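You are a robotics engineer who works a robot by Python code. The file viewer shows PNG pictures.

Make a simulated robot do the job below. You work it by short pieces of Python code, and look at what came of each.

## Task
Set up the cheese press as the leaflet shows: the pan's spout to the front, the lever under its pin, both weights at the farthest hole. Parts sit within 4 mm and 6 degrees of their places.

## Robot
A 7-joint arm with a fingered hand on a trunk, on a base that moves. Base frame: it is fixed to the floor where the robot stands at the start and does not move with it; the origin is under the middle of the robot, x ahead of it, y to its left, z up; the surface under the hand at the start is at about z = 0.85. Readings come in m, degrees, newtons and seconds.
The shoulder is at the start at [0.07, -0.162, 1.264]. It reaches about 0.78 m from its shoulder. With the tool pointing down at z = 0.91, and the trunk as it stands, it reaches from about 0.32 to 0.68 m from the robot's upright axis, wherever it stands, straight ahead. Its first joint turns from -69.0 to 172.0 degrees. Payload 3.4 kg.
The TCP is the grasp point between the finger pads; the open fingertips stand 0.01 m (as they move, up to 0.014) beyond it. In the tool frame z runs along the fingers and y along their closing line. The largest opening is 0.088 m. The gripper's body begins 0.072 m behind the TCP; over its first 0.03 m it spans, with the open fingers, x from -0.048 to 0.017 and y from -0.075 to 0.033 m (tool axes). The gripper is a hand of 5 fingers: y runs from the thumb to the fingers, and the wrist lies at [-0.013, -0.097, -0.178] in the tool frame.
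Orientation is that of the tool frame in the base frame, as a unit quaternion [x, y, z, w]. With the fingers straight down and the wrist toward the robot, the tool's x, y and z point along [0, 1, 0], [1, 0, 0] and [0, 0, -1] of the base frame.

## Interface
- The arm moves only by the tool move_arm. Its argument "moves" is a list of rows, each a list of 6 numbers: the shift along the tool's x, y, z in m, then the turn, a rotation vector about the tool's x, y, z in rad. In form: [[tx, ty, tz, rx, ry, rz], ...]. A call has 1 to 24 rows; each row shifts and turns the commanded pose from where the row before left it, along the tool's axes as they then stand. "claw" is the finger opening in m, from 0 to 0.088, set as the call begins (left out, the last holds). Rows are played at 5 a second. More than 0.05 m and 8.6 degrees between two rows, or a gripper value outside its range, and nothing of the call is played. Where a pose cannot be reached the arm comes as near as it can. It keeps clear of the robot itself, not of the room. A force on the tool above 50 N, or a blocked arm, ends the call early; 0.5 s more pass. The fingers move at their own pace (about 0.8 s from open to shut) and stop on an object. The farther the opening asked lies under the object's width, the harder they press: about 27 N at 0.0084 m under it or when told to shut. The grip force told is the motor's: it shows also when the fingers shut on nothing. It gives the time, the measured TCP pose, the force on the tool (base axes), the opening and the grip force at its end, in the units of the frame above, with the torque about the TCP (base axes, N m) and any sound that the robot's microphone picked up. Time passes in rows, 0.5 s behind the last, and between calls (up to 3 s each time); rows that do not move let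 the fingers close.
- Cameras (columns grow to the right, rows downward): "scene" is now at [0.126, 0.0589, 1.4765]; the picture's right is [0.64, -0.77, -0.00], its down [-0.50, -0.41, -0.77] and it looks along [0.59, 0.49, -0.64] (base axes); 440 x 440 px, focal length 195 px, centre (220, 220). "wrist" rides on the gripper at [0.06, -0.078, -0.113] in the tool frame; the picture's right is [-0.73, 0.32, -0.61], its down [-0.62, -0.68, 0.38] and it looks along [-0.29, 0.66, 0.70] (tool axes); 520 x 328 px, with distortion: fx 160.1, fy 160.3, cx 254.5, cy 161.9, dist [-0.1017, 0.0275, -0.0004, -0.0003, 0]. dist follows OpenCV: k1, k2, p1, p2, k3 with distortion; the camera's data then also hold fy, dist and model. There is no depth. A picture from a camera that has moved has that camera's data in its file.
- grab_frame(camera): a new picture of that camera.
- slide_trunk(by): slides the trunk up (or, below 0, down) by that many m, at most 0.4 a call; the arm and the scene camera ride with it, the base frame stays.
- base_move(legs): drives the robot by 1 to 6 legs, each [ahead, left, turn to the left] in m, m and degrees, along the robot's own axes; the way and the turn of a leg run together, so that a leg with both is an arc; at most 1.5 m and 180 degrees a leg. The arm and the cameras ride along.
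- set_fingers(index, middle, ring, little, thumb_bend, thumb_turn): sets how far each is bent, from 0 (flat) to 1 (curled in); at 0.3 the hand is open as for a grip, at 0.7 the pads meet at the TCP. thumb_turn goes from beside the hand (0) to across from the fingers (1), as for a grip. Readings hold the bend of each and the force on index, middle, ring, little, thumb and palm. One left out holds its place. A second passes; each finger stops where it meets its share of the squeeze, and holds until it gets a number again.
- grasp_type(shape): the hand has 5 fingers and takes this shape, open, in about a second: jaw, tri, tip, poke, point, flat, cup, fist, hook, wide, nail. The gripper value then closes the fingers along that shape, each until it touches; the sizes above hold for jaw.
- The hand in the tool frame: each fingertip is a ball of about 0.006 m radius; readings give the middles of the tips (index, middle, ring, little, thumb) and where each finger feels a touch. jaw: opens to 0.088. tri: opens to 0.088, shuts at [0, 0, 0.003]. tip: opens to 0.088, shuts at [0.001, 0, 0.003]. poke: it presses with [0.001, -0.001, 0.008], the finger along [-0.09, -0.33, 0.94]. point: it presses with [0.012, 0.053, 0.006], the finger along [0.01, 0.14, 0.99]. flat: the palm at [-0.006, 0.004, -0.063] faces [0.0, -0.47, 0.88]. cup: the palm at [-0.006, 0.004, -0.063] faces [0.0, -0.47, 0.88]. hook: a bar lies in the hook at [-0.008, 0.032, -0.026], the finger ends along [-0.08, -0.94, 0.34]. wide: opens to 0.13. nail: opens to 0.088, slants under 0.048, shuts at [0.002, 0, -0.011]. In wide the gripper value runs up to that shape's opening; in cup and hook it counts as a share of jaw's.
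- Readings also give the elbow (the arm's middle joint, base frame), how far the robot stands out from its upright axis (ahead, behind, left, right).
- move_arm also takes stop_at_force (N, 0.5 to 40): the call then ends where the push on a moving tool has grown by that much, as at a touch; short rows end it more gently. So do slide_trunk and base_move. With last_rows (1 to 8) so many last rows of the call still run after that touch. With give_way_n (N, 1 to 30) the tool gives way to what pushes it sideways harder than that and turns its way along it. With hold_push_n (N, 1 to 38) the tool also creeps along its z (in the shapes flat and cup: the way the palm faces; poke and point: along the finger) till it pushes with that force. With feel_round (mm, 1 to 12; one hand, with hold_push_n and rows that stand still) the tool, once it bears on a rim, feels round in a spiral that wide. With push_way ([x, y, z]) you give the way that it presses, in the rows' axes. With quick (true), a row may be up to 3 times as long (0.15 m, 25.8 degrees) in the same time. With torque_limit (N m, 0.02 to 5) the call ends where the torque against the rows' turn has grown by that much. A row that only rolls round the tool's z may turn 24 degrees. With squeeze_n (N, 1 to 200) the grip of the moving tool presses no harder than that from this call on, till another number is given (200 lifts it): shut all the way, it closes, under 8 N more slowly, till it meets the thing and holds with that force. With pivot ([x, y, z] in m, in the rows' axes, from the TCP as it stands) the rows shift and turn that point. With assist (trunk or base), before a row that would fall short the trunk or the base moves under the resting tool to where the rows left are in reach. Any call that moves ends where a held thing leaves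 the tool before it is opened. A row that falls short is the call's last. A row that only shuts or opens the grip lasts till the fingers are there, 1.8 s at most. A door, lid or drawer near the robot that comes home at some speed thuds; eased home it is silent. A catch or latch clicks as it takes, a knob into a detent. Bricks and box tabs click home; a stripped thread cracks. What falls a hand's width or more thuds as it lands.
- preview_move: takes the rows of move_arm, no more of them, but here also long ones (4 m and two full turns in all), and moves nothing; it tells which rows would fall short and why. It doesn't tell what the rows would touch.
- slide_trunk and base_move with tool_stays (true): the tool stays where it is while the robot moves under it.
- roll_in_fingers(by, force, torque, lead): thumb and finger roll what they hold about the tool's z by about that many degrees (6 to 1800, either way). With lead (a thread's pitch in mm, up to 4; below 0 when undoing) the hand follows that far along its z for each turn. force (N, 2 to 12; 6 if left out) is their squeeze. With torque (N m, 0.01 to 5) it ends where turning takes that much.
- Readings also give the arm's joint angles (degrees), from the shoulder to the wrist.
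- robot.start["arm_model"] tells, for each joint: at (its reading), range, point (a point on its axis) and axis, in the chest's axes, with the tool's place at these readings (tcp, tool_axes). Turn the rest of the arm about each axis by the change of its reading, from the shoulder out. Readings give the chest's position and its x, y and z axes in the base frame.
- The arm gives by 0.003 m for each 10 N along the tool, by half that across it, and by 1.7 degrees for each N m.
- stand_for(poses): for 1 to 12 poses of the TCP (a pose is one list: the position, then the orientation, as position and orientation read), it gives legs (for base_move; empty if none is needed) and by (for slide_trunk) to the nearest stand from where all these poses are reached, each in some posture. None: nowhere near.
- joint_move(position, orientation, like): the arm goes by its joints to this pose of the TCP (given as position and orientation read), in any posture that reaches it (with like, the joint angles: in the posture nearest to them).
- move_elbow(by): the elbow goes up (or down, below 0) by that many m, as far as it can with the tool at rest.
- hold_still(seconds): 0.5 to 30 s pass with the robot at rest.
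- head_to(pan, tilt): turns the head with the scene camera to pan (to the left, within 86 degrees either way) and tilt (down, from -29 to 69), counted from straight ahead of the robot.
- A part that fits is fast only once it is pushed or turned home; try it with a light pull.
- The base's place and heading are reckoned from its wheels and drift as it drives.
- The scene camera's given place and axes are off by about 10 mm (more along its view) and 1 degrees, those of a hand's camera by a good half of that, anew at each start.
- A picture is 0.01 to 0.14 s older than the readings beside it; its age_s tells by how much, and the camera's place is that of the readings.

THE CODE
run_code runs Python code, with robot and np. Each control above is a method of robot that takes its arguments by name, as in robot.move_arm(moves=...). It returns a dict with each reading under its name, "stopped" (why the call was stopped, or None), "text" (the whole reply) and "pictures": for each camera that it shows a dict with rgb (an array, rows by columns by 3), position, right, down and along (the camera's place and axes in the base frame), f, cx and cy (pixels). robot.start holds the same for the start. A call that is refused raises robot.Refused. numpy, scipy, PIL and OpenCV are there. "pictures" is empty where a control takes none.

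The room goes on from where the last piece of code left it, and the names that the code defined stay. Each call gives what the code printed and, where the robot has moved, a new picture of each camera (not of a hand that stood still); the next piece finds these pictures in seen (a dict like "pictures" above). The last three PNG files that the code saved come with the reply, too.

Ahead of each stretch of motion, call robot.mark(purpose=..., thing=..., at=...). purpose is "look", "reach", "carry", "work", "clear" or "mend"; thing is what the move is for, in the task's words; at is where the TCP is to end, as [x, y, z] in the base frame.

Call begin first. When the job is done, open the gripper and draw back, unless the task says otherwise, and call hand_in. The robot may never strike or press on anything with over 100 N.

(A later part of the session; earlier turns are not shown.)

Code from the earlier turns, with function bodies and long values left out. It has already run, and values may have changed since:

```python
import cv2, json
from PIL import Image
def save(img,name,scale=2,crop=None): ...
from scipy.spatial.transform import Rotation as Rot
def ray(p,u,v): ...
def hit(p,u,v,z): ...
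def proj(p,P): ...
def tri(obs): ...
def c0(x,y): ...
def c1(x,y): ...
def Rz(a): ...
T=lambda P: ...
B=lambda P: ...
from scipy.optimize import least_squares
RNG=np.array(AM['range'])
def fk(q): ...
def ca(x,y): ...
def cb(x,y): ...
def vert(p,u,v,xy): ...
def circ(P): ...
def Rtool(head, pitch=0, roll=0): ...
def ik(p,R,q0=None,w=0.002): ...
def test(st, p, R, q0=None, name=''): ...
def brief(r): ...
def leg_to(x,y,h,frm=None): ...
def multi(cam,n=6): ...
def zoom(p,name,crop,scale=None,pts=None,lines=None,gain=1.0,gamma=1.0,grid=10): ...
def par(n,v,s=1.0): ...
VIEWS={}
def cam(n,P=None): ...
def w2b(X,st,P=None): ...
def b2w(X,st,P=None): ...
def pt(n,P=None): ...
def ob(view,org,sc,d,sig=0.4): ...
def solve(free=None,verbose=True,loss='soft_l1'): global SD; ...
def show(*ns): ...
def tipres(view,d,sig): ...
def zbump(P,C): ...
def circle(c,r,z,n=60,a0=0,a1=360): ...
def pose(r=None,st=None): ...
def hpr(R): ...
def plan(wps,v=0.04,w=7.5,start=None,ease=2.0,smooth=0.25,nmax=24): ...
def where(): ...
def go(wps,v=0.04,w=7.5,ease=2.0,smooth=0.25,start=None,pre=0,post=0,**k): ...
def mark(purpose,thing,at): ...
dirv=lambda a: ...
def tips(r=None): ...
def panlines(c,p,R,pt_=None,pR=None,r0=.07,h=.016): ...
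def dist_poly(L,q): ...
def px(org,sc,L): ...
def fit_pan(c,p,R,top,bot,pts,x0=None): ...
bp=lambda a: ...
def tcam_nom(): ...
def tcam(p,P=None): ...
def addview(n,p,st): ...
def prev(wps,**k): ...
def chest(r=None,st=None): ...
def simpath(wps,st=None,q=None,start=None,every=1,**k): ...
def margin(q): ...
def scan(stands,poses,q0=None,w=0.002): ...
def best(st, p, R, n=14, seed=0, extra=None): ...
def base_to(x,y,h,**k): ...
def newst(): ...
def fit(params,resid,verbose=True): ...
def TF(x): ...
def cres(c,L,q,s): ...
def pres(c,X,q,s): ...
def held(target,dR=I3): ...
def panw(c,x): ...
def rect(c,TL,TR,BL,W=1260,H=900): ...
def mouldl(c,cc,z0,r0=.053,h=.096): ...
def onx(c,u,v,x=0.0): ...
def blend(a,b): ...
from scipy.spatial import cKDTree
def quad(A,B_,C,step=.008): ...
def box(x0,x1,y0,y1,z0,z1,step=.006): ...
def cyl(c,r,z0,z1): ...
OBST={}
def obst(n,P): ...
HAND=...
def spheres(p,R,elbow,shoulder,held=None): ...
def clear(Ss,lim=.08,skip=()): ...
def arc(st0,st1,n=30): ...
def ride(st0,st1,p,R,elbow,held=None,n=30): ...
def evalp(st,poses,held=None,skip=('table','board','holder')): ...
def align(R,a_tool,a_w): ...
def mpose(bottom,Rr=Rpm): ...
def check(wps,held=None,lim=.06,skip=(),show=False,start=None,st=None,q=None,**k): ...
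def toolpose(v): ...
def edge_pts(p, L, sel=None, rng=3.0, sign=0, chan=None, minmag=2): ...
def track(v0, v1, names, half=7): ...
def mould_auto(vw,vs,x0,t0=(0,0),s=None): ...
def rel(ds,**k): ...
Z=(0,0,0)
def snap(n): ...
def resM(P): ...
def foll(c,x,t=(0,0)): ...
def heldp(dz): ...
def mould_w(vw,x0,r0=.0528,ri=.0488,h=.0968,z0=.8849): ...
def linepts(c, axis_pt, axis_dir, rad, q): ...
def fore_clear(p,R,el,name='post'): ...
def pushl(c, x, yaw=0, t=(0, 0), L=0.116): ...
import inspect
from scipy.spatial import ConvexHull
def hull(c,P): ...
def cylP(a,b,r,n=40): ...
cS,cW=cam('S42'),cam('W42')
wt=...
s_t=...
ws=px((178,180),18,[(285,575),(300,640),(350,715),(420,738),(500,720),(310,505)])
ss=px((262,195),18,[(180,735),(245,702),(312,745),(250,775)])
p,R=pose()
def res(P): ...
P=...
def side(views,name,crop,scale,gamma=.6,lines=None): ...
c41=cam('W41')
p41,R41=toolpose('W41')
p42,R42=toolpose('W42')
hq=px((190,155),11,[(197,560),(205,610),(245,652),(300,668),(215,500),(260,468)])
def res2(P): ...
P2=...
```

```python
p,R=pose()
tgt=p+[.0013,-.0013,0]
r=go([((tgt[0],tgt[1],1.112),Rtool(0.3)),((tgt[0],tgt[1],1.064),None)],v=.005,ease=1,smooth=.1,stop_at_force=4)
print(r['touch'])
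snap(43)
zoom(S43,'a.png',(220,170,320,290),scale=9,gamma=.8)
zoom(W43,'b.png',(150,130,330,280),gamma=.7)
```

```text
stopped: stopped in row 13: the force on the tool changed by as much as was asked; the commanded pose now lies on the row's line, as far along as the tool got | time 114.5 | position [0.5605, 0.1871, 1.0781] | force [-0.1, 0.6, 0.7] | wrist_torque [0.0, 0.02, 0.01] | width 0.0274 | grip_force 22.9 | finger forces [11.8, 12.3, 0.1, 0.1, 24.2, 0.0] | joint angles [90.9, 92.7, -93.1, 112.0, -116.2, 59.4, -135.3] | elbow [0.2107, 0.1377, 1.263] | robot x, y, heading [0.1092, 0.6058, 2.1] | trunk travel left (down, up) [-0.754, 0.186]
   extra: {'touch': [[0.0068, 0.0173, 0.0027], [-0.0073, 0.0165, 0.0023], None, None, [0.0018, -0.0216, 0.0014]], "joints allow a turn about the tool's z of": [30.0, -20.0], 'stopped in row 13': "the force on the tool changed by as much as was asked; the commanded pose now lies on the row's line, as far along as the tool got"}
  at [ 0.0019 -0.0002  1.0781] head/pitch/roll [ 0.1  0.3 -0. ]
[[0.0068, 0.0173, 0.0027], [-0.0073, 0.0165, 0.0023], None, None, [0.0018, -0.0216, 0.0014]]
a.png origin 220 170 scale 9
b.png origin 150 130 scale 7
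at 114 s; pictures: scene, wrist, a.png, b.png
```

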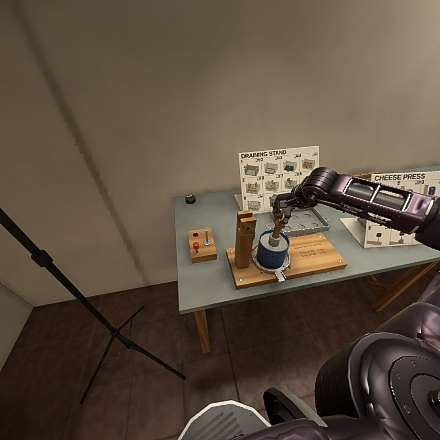

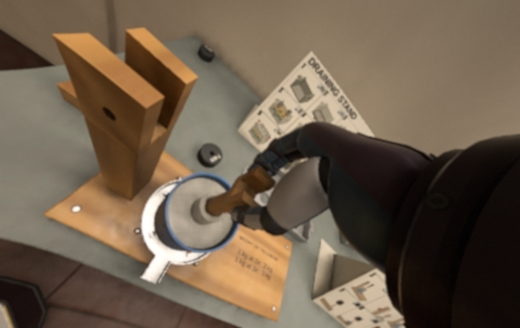

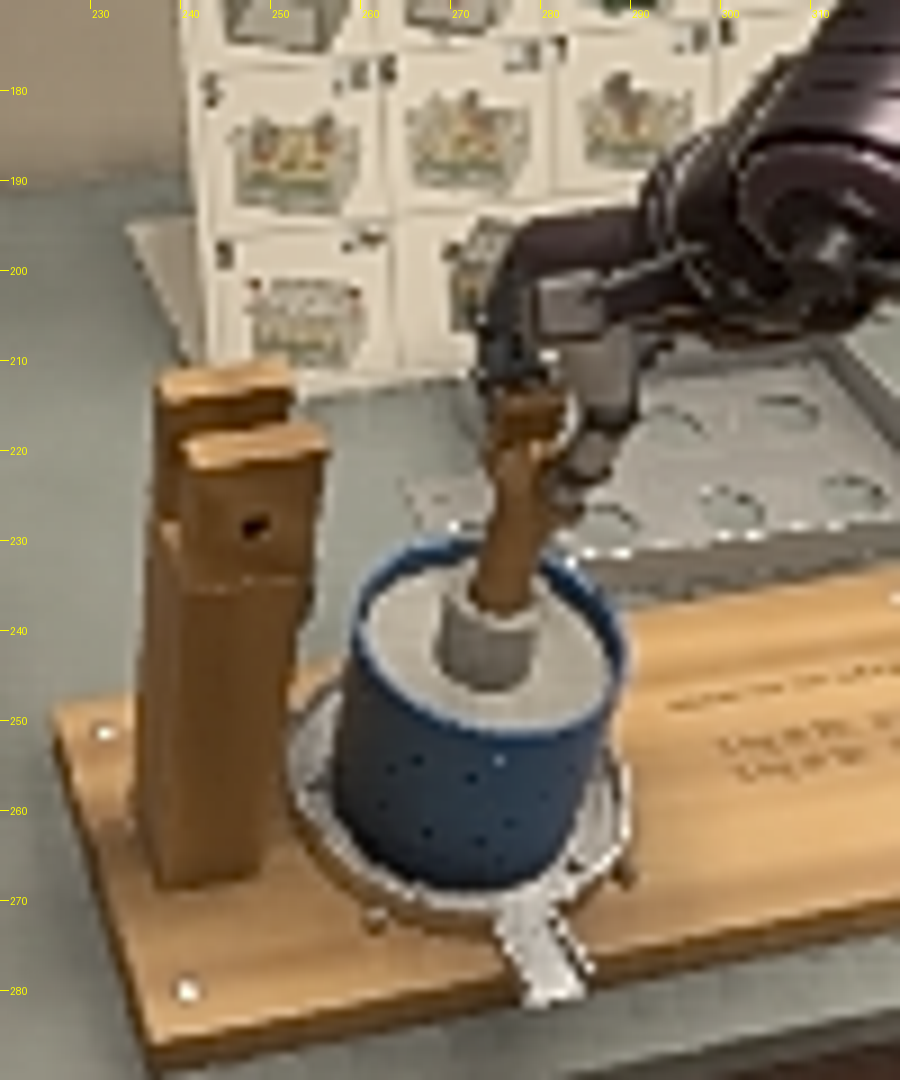

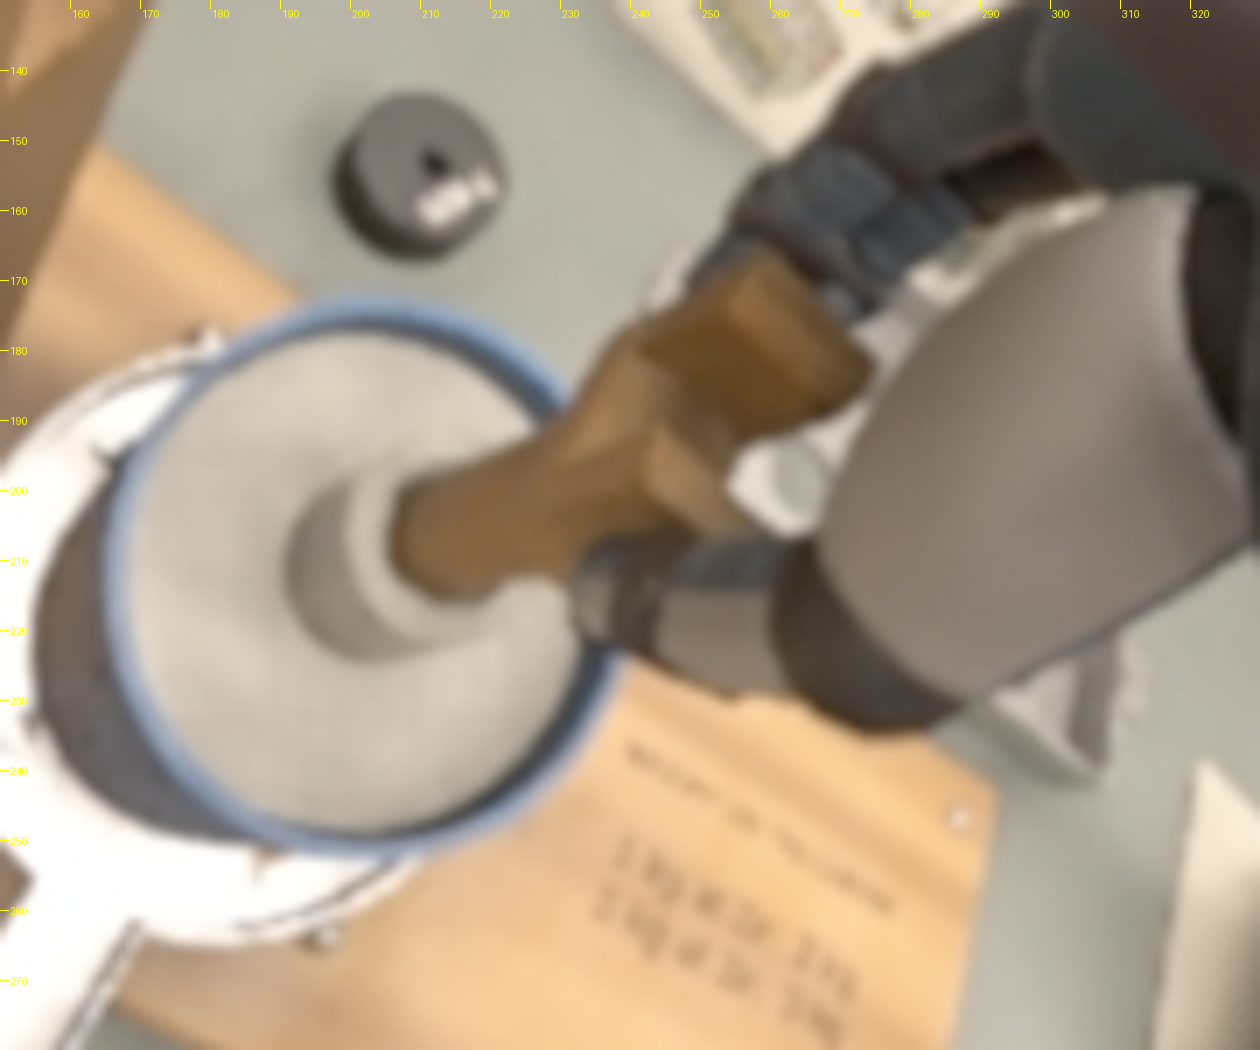

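```python
r=rel([(0,0,-.003),Z,Z]); print(r['mean force'])
```

```text
stopped: None | time 115.2 | position [0.5602, 0.1871, 1.0776] | force [0.3, 0.3, 6.3] | wrist_torque [0.01, 0.0, 0.03] | width 0.0269 | grip_force 23.0 | finger forces [10.9, 13.1, 0.1, 0.0, 23.8, 0.0] | joint angles [90.6, 92.9, -93.2, 111.9, -116.4, 58.9, -135.3] | elbow [0.2085, 0.1341, 1.2654] | robot x, y, heading [0.1092, 0.6058, 2.1] | trunk travel left (down, up) [-0.754, 0.186]
   extra: {'mean force': [0.48, 0.32, 5.11], 'touch': [[0.007, 0.0163, 0.003], [-0.0058, 0.0175, 0.0025], None, None, [-0.0008, -0.0214, 0.0023]], "joints allow a turn about the tool's z of": [30.0, -20.0]}
  at [ 0.0016 -0.0003  1.0776] head/pitch/roll [ 0.2  0.5 -0.1]
[0.48, 0.32, 5.11]
at 115 s; pictures: scene, wrist
```

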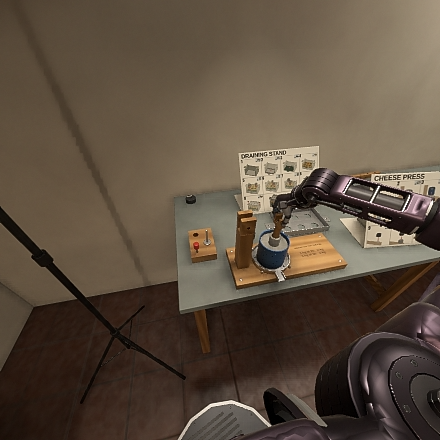

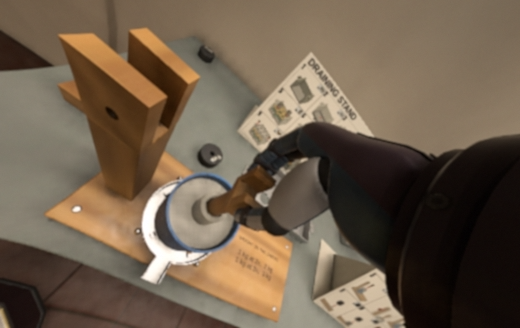

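```python
for n in VIEWS:
    c=cam(n)
    try:
        Q=np.array([pt(k) for k in ('clTL','clTR','clBR','clBL')]); q=proj(c,Q); d=(Q-c['position'])@c['along']
        H,Wd=c['rgb'].shape[:2]
        if (d>0).all() and (q[:,0]>-30).all() and (q[:,0]<Wd+30).all() and (q[:,1]>-30).all() and (q[:,1]<H+30).all():
            print(n,VIEWS[n][1],np.round(c['position'],2),'area',int(cv2.contourArea(q.astype(np.float32))))
    except Exception as e: print(n,e)
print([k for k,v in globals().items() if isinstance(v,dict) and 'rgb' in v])
import os; print([f for f in os.listdir('.') if f.endswith('png')], os.getcwd())
```

```text
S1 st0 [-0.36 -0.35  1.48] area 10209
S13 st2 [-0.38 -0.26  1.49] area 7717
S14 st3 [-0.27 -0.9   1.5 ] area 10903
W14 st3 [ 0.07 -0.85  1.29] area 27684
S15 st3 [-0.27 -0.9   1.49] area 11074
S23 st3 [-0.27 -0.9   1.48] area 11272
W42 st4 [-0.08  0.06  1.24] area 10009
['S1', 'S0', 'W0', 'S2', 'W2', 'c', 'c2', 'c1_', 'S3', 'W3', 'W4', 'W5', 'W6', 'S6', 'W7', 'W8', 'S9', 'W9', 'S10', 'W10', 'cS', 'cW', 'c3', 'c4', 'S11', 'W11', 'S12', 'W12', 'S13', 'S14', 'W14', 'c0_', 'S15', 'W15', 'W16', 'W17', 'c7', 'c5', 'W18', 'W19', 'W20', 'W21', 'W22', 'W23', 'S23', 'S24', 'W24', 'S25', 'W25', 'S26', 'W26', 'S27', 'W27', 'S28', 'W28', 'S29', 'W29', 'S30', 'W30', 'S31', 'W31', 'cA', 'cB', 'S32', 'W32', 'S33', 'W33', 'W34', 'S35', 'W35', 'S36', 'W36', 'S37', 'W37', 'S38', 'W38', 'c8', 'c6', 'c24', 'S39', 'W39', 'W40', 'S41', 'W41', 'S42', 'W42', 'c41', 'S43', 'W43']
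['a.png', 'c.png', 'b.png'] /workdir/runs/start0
at 115 s; pictures: none, as the robot has not moved
```

```python
def rect(view,u0,u1,v0,v1,Wd=1200):
    c=cam(view); TL,TR,BR,BL=[pt(k) for k in ('clTL','clTR','clBR','clBL')]
    asp=np.linalg.norm(BL-TL)*(v1-v0)/(np.linalg.norm(TR-TL)*(u1-u0)); H=int(Wd*asp)
    U,V=np.meshgrid(np.linspace(u0,u1,Wd),np.linspace(v0,v1,H)); U=U[...,None];V=V[...,None]
    X=(TL*(1-U)+TR*U)*(1-V)+(BL*(1-U)+BR*U)*V
    q=proj(c,X.reshape(-1,3)).reshape(H,Wd,2).astype(np.float32)-.5
    return cv2.remap(c['rgb'],q[...,0],q[...,1],cv2.INTER_CUBIC)
Image.fromarray(rect('W14',0,1,0,1,1400)).save('a.png')
Image.fromarray(rect('S23',0,1,0,1,1400)).save('b.png')
Image.fromarray(rect('S1',0,1,0,1,1400)).save('c.png')
```

```text
at 115 s; pictures: a.png, b.png, c.png
```

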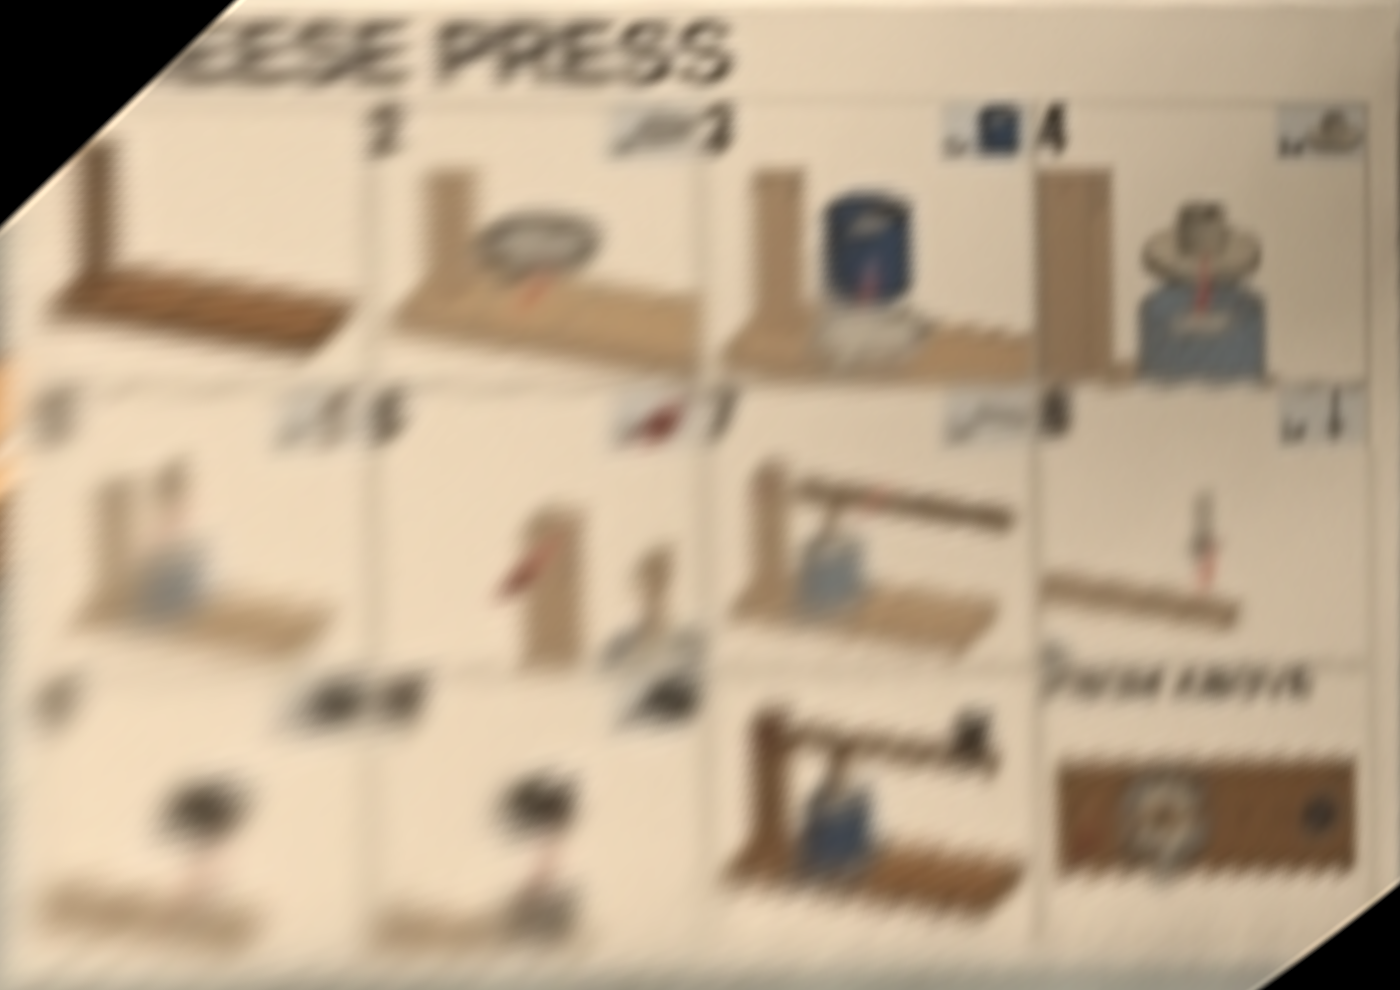

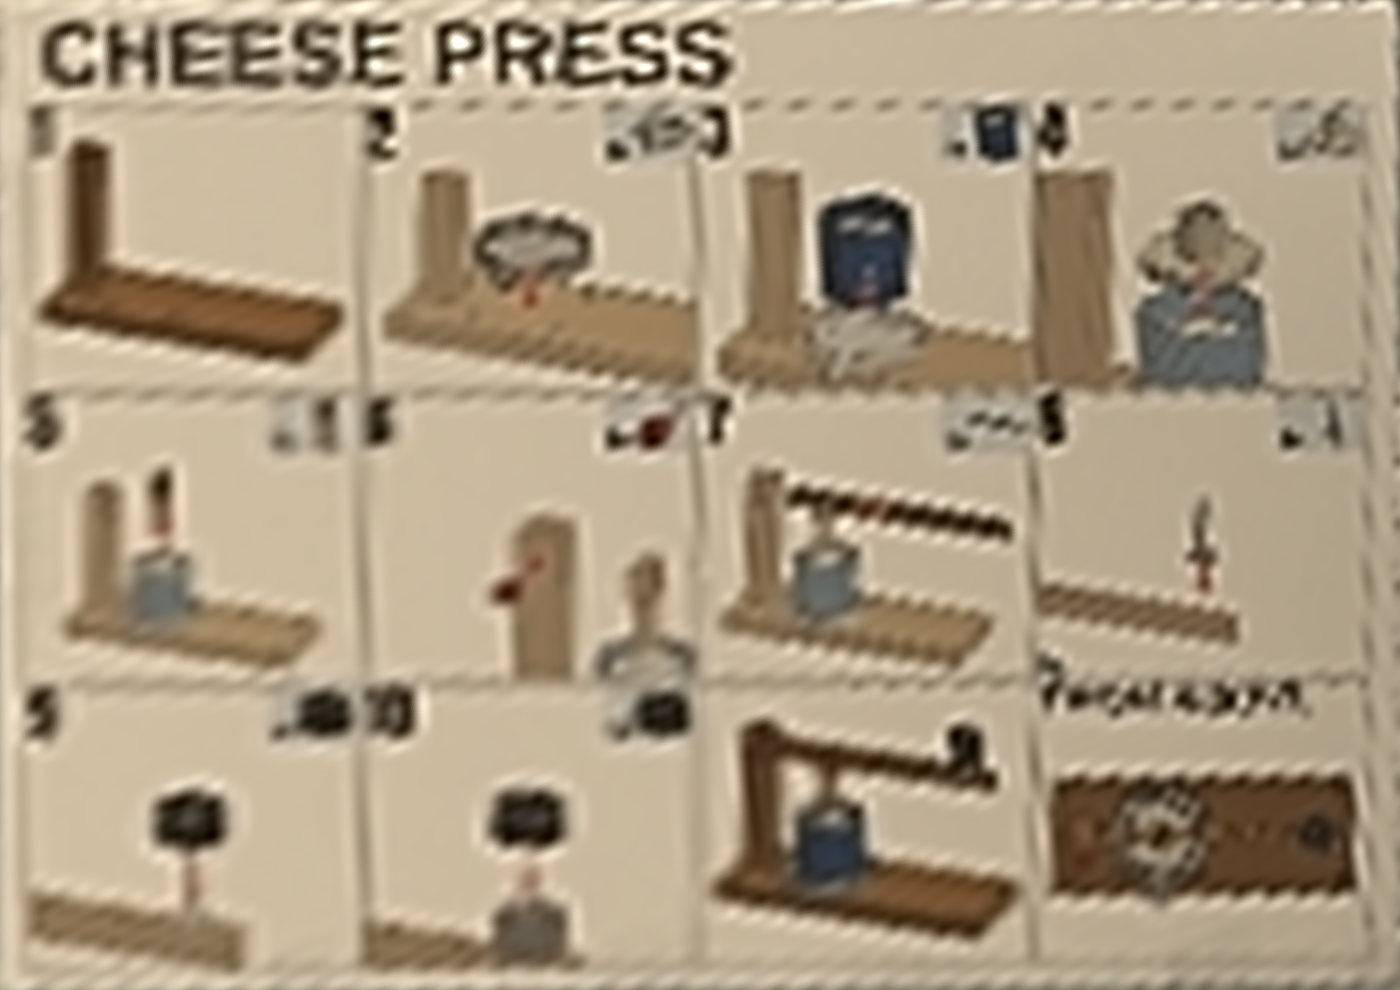

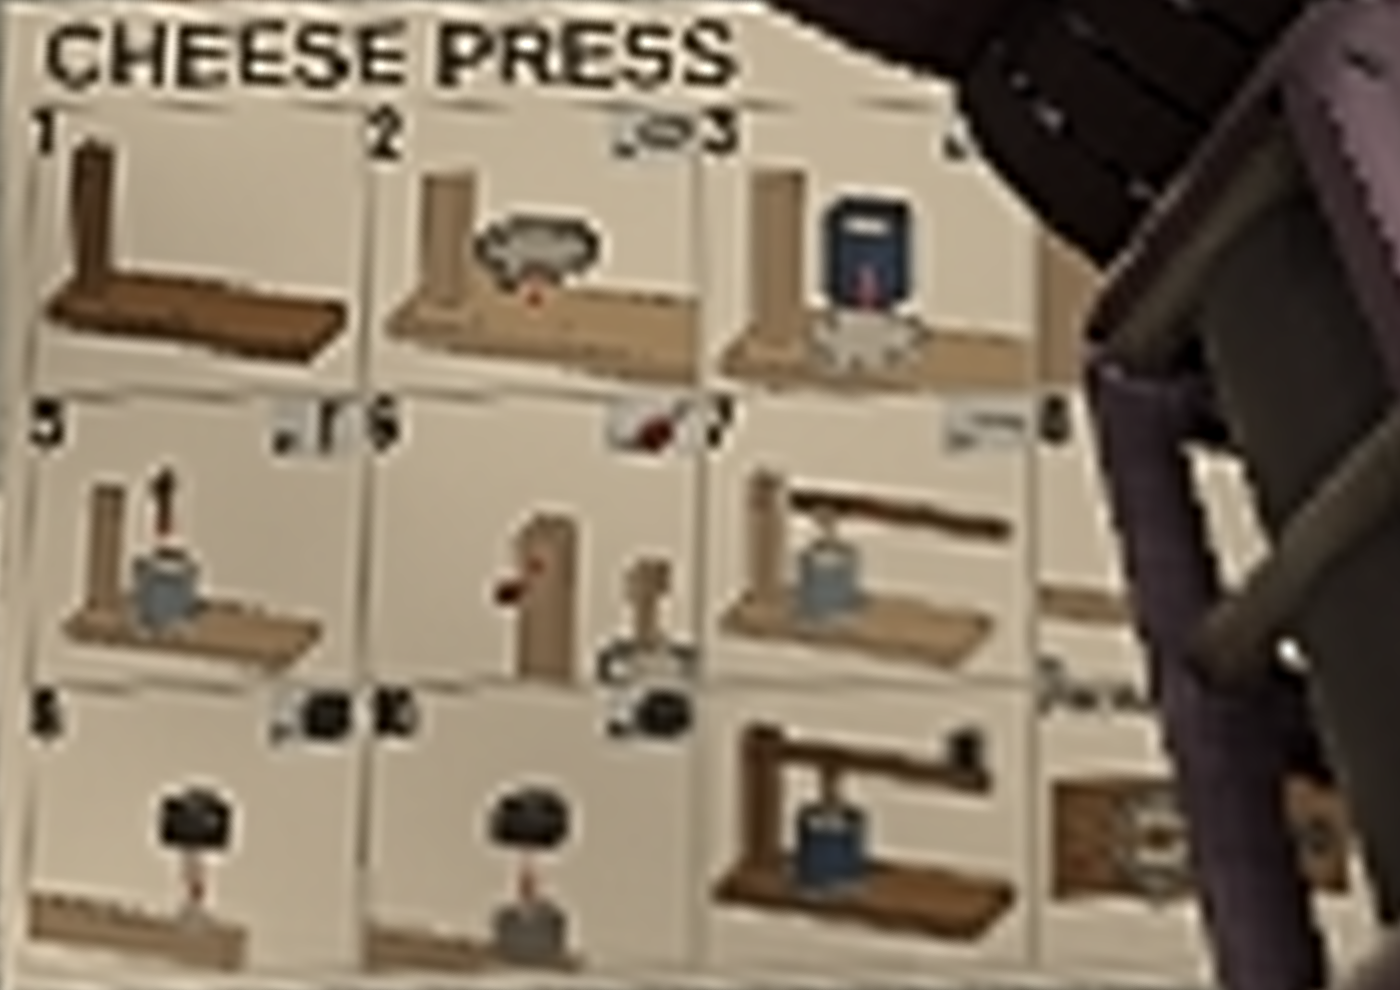

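```python
print(HAND)
am=robot.start['arm_model']; print(am)
def pinl(c,x,rh=.011,hh=.02,rs=.003,z0=.8825):
    return [hull(c,cylP(x,np.array(x)-[0,0,hh],rh)),proj(c,circle(x[:2],rh,x[2])),hull(c,cylP(np.array(x)-[0,0,hh],[x[0],x[1],z0],rs))]
for v,nm in (('W39','a.png'),('W40','b.png')):
    c=cam(v); q=proj(c,pt('pin'))[0].astype(int); print(v,q,c['position'])
    zoom(c,nm,(q[0]-45,max(0,q[1]-40),q[0]+35,min(328,q[1]+40)),scale=12,gamma=.7,lines=pinl(c,pt('pin')))
```

```text
[[ 0.    -0.03  -0.04   0.014]
 [ 0.    -0.015 -0.07   0.02 ]
 [-0.003  0.045 -0.025  0.014]
 [-0.028  0.045 -0.03   0.014]
 [-0.003  0.02  -0.06   0.018]
 [-0.03   0.02  -0.06   0.018]
 [-0.015 -0.02  -0.09   0.033]
 [-0.015 -0.05  -0.105  0.034]
 [-0.013 -0.065 -0.135  0.04 ]
 [ 0.064 -0.085 -0.121  0.017]
 [ 0.04  -0.08  -0.125  0.012]
 [-0.013 -0.097 -0.178  0.052]]
{'at': [88.66, 47.48, -77.64, 96.37, -117.41, 76.71, -130.68], 'range': [[-66.0, 170.0], [-23.0, 147.0], [-147.0, 147.0], [2.0, 144.0], [-164.0, 164.0], [-81.0, 81.0], [-172.0, 172.0]], 'point': [[0.0688, -0.0929, 0.0002], [0.0688, -0.1595, 0.0003], [0.1314, -0.2278, -0.0009], [0.2982, -0.3683, 0.0017], [0.3735, -0.3254, 0.0183], [0.4881, -0.1944, 0.0533], [0.5212, -0.1945, 0.0094]], 'axis': [[0.0, -1.0, 0.0017], [-0.0225, -0.0017, -0.9997], [0.6757, -0.737, -0.0139], [-0.1357, -0.143, 0.9804], [0.6451, 0.7383, 0.197], [-0.6051, 0.651, -0.4584], [0.6024, -0.0021, -0.7982]], 'slides': [False, False, False, False, False, False, False], 'tcp': [0.5851, -0.1822, -0.1245], 'tool_axes': [[0.0003, 1.0, -0.0024], [1.0, -0.0003, 0.0008], [0.0008, -0.0024, -1.0]]}
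W39 [166 293] [0.1027 0.3225 1.1069]
a.png origin 121 253 scale 12
W40 [179 307] [0.1025 0.3244 1.0714]
b.png origin 134 267 scale 12
at 115 s; pictures: a.png, b.png
```

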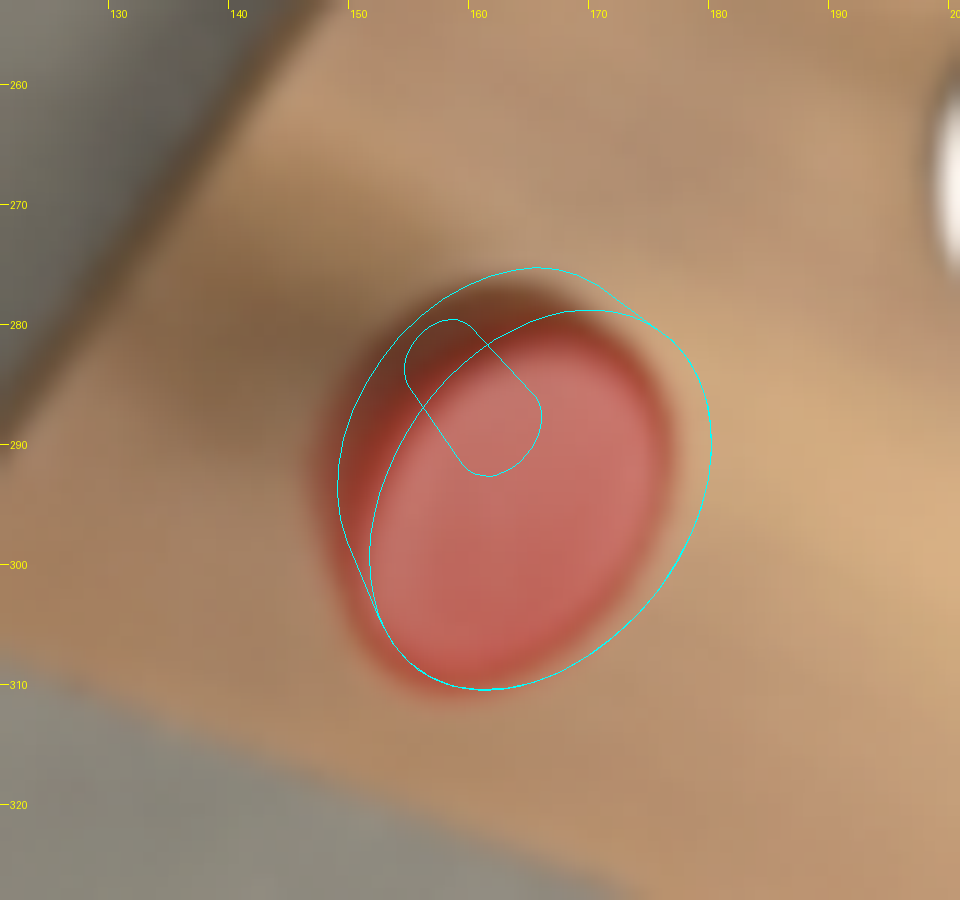

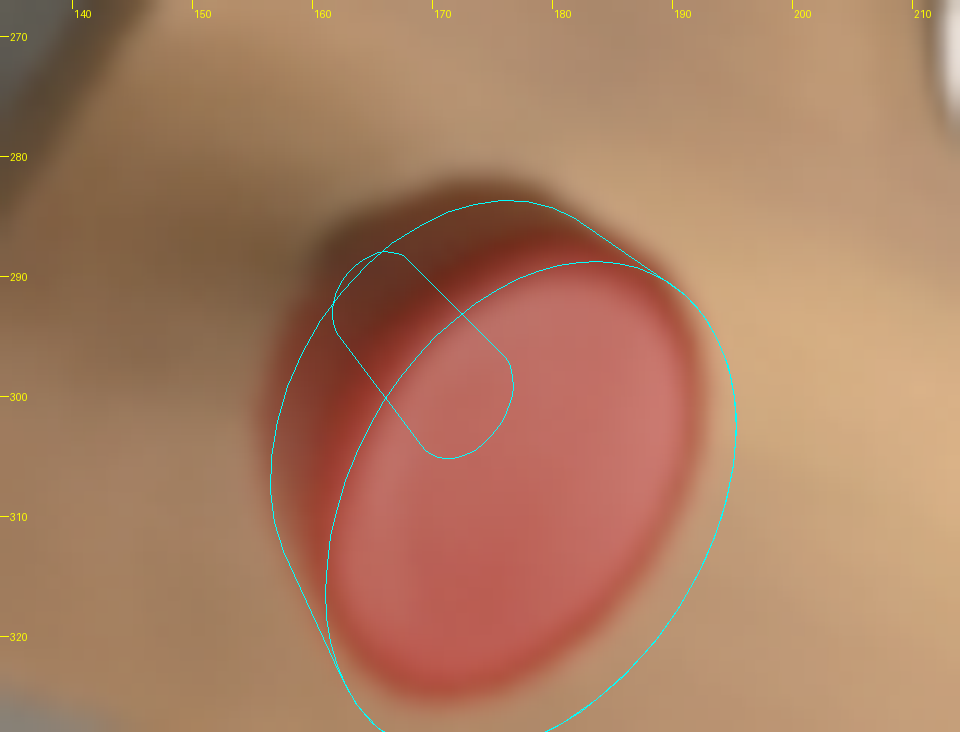

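```python
def Rins(phi):
    # tool z=+X ; phi=0: fingers' side up, 90: handshake, 180: palm up
    a=np.radians(phi); y=np.array([0,-np.sin(a),np.cos(a)]); z=np.array([1.,0,0]); return np.c_[np.cross(y,z),y,z]
def best2(st,p,R,q0s=([70,60,-90,110,-140,30,-130],[80,80,-90,120,-140,50,40]),mid=True):
    Rc=Rz(st[2]); o=np.array([st[0],st[1],st[3]]); pl=Rc.T@(np.array(p)-o); Rl=Rc.T@R; out=[]
    for q0 in q0s:
        def f(q):
            pp,RR,pts=fk(q); m=np.minimum(q-RNG[:,0],RNG[:,1]-q)
            return np.r_[(pp-pl)*30,3*Rot.from_matrix(RR@Rl.T).as_rotvec(),0.03*np.exp(-m/12),0.15*(pts[3][2]-.5*(pts[1][2]+pts[5][2]))]
        s=least_squares(f,np.array(q0,float),bounds=(RNG[:,0],RNG[:,1]),x_scale=50,max_nfev=60)
        pp,RR,pts=fk(s.x); out.append((s.cost,s.x,np.linalg.norm(pp-pl),Rc@pts[3]+o))
    c,q,e,el=min(out,key=lambda a:a[0]); return q,e,el
def ev2(st,poses,held=None,skip=('table','board','holder'),lim=.05):
    o=np.array([st[0],st[1],0]); sh=o+Rz(st[2])@np.array([.069,-.16,0])+[0,0,st[3]]
    for n,(p,R) in poses.items():
        q,e,el=best2(st,p,R); print('  ',n,np.round(q).astype(int),'m%.0f e%.3f'%(margin(q),e),el.round(2),{k:v[0] for k,v in clear([spheres(np.array(p),R,el,sh,held)],lim,skip).items()})
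OBST['pusher']=cKDTree(np.vstack([box(-.02,.02,-.012,.012,1.05,1.088),cyl(0,0,.011,1.0,1.05)])) if False else OBST['pusher']
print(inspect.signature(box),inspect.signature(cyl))
for st in [(-.64,.36,10,1.267),(-.62,.40,20,1.267),(-.66,.34,20,1.267),(-.64,.30,35,1.267),(-.58,.42,0,1.267),(-.58,.45,20,1.267)]:
    print(st)
    ev2(st,{'pick0':((.0845,.27,.925),Rtool(0)),'pick20':((.0845,.27,.925),Rtool(20)),'pre180':((-.105,.1125,1.0835),Rins(180)),'pre200':((-.105,.1125,1.0835),Rins(205)),'end180':((-.04,.1125,1.0835),Rins(180))},skip=('table','board','holder','pin','pusher'))
```

```text
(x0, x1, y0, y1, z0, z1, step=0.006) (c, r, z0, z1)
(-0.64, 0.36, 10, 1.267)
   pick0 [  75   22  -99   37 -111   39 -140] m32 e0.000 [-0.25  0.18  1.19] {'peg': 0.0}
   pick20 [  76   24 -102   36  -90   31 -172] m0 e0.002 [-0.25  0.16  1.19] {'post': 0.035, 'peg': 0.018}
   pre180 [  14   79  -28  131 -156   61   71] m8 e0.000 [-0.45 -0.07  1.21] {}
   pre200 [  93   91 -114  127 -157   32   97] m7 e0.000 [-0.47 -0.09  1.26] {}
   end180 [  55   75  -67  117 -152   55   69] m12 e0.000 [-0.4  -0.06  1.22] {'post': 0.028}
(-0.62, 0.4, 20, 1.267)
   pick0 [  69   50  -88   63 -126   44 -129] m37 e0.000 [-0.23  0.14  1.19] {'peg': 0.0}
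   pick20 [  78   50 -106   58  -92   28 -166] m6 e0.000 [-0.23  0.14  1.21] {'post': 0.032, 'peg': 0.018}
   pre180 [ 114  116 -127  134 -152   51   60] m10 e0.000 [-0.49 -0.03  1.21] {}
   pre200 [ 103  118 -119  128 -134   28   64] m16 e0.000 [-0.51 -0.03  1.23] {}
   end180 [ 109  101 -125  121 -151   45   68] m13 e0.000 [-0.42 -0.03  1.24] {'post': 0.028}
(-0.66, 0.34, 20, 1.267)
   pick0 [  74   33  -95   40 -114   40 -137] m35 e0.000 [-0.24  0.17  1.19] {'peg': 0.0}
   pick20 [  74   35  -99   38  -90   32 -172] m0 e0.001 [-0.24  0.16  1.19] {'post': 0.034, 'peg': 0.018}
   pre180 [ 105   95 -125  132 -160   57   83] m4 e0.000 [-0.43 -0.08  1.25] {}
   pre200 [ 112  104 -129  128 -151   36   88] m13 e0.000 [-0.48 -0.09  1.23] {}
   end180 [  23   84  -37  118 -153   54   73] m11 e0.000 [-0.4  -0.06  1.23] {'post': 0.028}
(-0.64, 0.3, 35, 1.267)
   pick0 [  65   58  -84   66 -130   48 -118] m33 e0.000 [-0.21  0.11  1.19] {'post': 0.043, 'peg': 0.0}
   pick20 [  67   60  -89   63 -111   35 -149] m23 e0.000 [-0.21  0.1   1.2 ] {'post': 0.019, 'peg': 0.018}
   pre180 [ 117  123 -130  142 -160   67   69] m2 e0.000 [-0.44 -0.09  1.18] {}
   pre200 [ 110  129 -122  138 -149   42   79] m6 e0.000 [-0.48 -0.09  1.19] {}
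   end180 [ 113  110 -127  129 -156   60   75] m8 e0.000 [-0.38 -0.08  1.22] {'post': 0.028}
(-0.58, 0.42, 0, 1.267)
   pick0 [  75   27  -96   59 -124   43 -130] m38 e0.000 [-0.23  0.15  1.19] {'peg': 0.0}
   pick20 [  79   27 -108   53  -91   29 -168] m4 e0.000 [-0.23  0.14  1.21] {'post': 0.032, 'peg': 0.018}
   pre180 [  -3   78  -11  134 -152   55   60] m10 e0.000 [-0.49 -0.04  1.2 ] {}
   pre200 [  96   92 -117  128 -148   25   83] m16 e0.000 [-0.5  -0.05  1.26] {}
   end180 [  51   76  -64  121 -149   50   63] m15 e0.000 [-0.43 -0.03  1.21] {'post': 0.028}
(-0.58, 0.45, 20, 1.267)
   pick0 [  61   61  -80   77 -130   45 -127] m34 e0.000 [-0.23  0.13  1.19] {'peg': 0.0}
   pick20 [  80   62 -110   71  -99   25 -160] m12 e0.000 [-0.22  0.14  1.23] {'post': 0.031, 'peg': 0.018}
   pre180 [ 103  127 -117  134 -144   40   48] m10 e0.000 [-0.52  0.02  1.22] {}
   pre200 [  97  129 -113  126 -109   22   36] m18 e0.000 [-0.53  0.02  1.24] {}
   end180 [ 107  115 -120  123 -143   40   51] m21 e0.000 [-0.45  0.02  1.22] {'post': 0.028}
at 115 s; pictures: none, as the robot has not moved
```

```python
obst('pusher',np.vstack([box(-.02,.02,-.012,.012,1.05,1.088),cyl((0,0),.011,1.0,1.05)]))
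for st in [(-.62,.46,20,1.267),(-.63,.48,25,1.267),(-.62,.44,28,1.267),(-.60,.50,20,1.267)]:
    print(st)
    ev2(st,{'pick18':((.0845,.27,.925),Rtool(18)),'pre180':((-.105,.1125,1.0835),Rins(180)),'pre195':((-.105,.1125,1.0835),Rins(195)),'end180':((-.04,.1125,1.0835),Rins(180))},skip=('table','board','holder','pin','pusher'))
cS=cam('S42'); 
# the lamp stand: pole and feet
for u,v in [(115,331),(81,403),(184,377),(143,305)]: print(np.round(hit(cS,u,v,0.0),2),np.round(hit(cS,u,v,.25),2))
print(np.round(hit(cS,41,258,1.0),2),np.round(hit(cS,41,258,1.1),2))
```

```text
(-0.62, 0.46, 20, 1.267)
   pick18 [  75   55 -101   56  -90   28 -172] m0 e0.001 [-0.24  0.18  1.21] {'post': 0.039, 'peg': 0.016}
   pre180 [ 105  120 -117  126 -141   39   48] m18 e0.000 [-0.52  0.03  1.22] {}
   pre195 [ 101  121 -114  121 -123   28   43] m23 e0.000 [-0.53  0.03  1.23] {}
   end180 [ 105  107 -119  114 -140   36   52] m24 e0.000 [-0.46  0.03  1.24] {'post': 0.028}
(-0.63, 0.48, 25, 1.267)
   pick18 [  73   63 -101   57  -90   26 -172] m0 e0.002 [-0.25  0.19  1.21] {'post': 0.041, 'peg': 0.016}
   pre180 [ 100  126 -112  121 -134   33   40] m21 e0.000 [-0.53  0.06  1.23] {}
   pre195 [  98  127 -111  116 -109   25   29] m20 e0.000 [-0.54  0.06  1.23] {}
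   end180 [ 103  114 -115  109 -132   33   41] m32 e0.000 [-0.47  0.06  1.23] {'post': 0.028}
(-0.62, 0.44, 28, 1.267)
   pick18 [  72   66 -100   62  -91   27 -169] m3 e0.000 [-0.23  0.16  1.22] {'post': 0.037, 'peg': 0.016}
   pre180 [ 100  130 -113  129 -143   38   50] m15 e0.000 [-0.52  0.03  1.23] {}
   pre195 [  95  131 -111  124 -126   26   47] m16 e0.000 [-0.53  0.03  1.24] {}
   end180 [ 105  119 -116  117 -140   39   49] m24 e0.000 [-0.46  0.03  1.22] {'post': 0.028}
(-0.6, 0.5, 20, 1.267)
   pick18 [  75   62 -105   62  -90   25 -172] m0 e0.001 [-0.24  0.19  1.22] {'post': 0.041, 'peg': 0.016}
   pre180 [  99  126 -113  122 -131   32   36] m21 e0.000 [-0.53  0.07  1.23] {}
   pre195 [  99  126 -112  117 -104   25   22] m21 e0.000 [-0.54  0.07  1.23] {}
   end180 [ 102  113 -115  111 -131   31   40] m32 e0.000 [-0.47  0.07  1.24] {'post': 0.028}
[ 0.24  0.91 -0.  ] [0.13 0.8  0.25]
[-0.12  1.02  0.  ] [-0.17  0.89  0.25]
[-0.12  0.45  0.  ] [-0.17  0.42  0.25]
[0.39 0.73 0.  ] [0.25 0.65 0.25]
[0.07 0.75 1.  ] [-0.03  0.65  1.1 ]
at 115 s; pictures: none, as the robot has not moved
```

```python
p,R=pose()
wps=[(p+[0,0,.04],None,.02),((.02,.01,1.15),Rtool(3)),((.075,.04,1.16),Rtool(6))]
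q=check(wps,skip=('pusher',)); prev(wps)
mark("clear","pusher",(.075,.04,1.16))
r=go(wps,pre=3,claw=0.056)
snap(44)
zoom(S44,'a.png',(220,190,310,290),scale=10,gamma=.8)
```

```text
clear {} end q [ 100.   77.  -89.   93. -105.   68. -150.] elbow [-0.25 -0.1   1.29]
7 rows: every row is in reach
stopped: None | time 119.5 | position [0.6441, 0.2039, 1.1566] | force [-0.3, 0.0, -0.1] | wrist_torque [-0.01, 0.0, 0.03] | width 0.0569 | grip_force 0.0 | finger forces [0.0, 0.0, 0.0, 0.1, 0.0, 0.0] | joint angles [95.7, 76.0, -83.2, 92.5, -106.2, 70.3, -149.4] | elbow [0.2982, 0.1564, 1.2799] | robot x, y, heading [0.1092, 0.6058, 2.0] | trunk travel left (down, up) [-0.754, 0.186]
   extra: {"joints allow a turn about the tool's z of": [60.0, -10.0]}
  at [0.0774 0.0393 1.1566] head/pitch/roll [ 5.7 -0.3  0.1]
a.png origin 220 190 scale 10
at 119 s; pictures: scene, wrist, a.png
```

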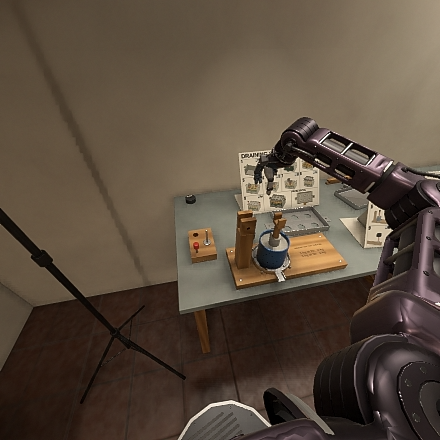

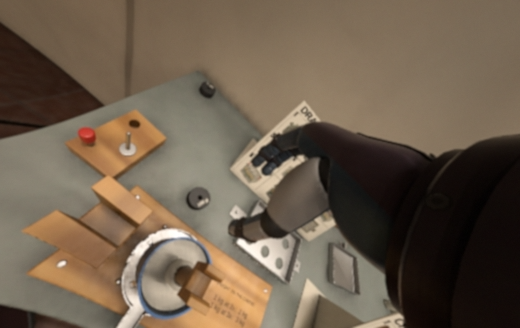

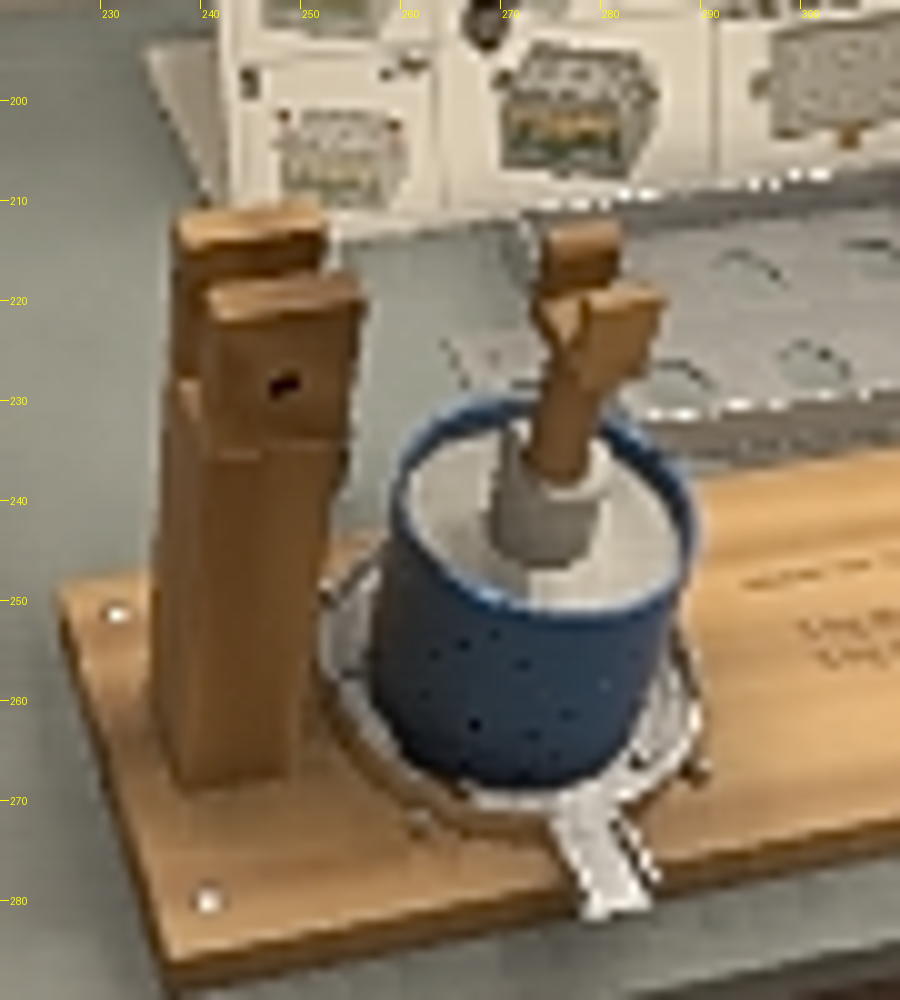

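```python
c=cam('W44')
def postl(c):
    L=[]
    for x0,x1 in((-.0238,-.010),(.010,.0238)):
        L.append(np.array([(x0,.091,1.113),(x1,.091,1.113),(x1,.135,1.113),(x0,.135,1.113),(x0,.091,1.113)]))
    L.append(np.array([(-.01,.091,1.054),(.01,.091,1.054),(.01,.135,1.054),(-.01,.135,1.054),(-.01,.091,1.054)]))
    return [proj(c,l) for l in L]
zoom(W44,'a.png',(150,240,250,328),scale=11,gamma=.7,lines=pushl(c,(0.0007,0.0006,1.0876))[:2])
zoom(W44,'b.png',(10,160,170,300),scale=7,gamma=.7,lines=postl(c))
```

```text
a.png origin 150 240 scale 11
b.png origin 10 160 scale 7
at 119 s; pictures: a.png, b.png
```

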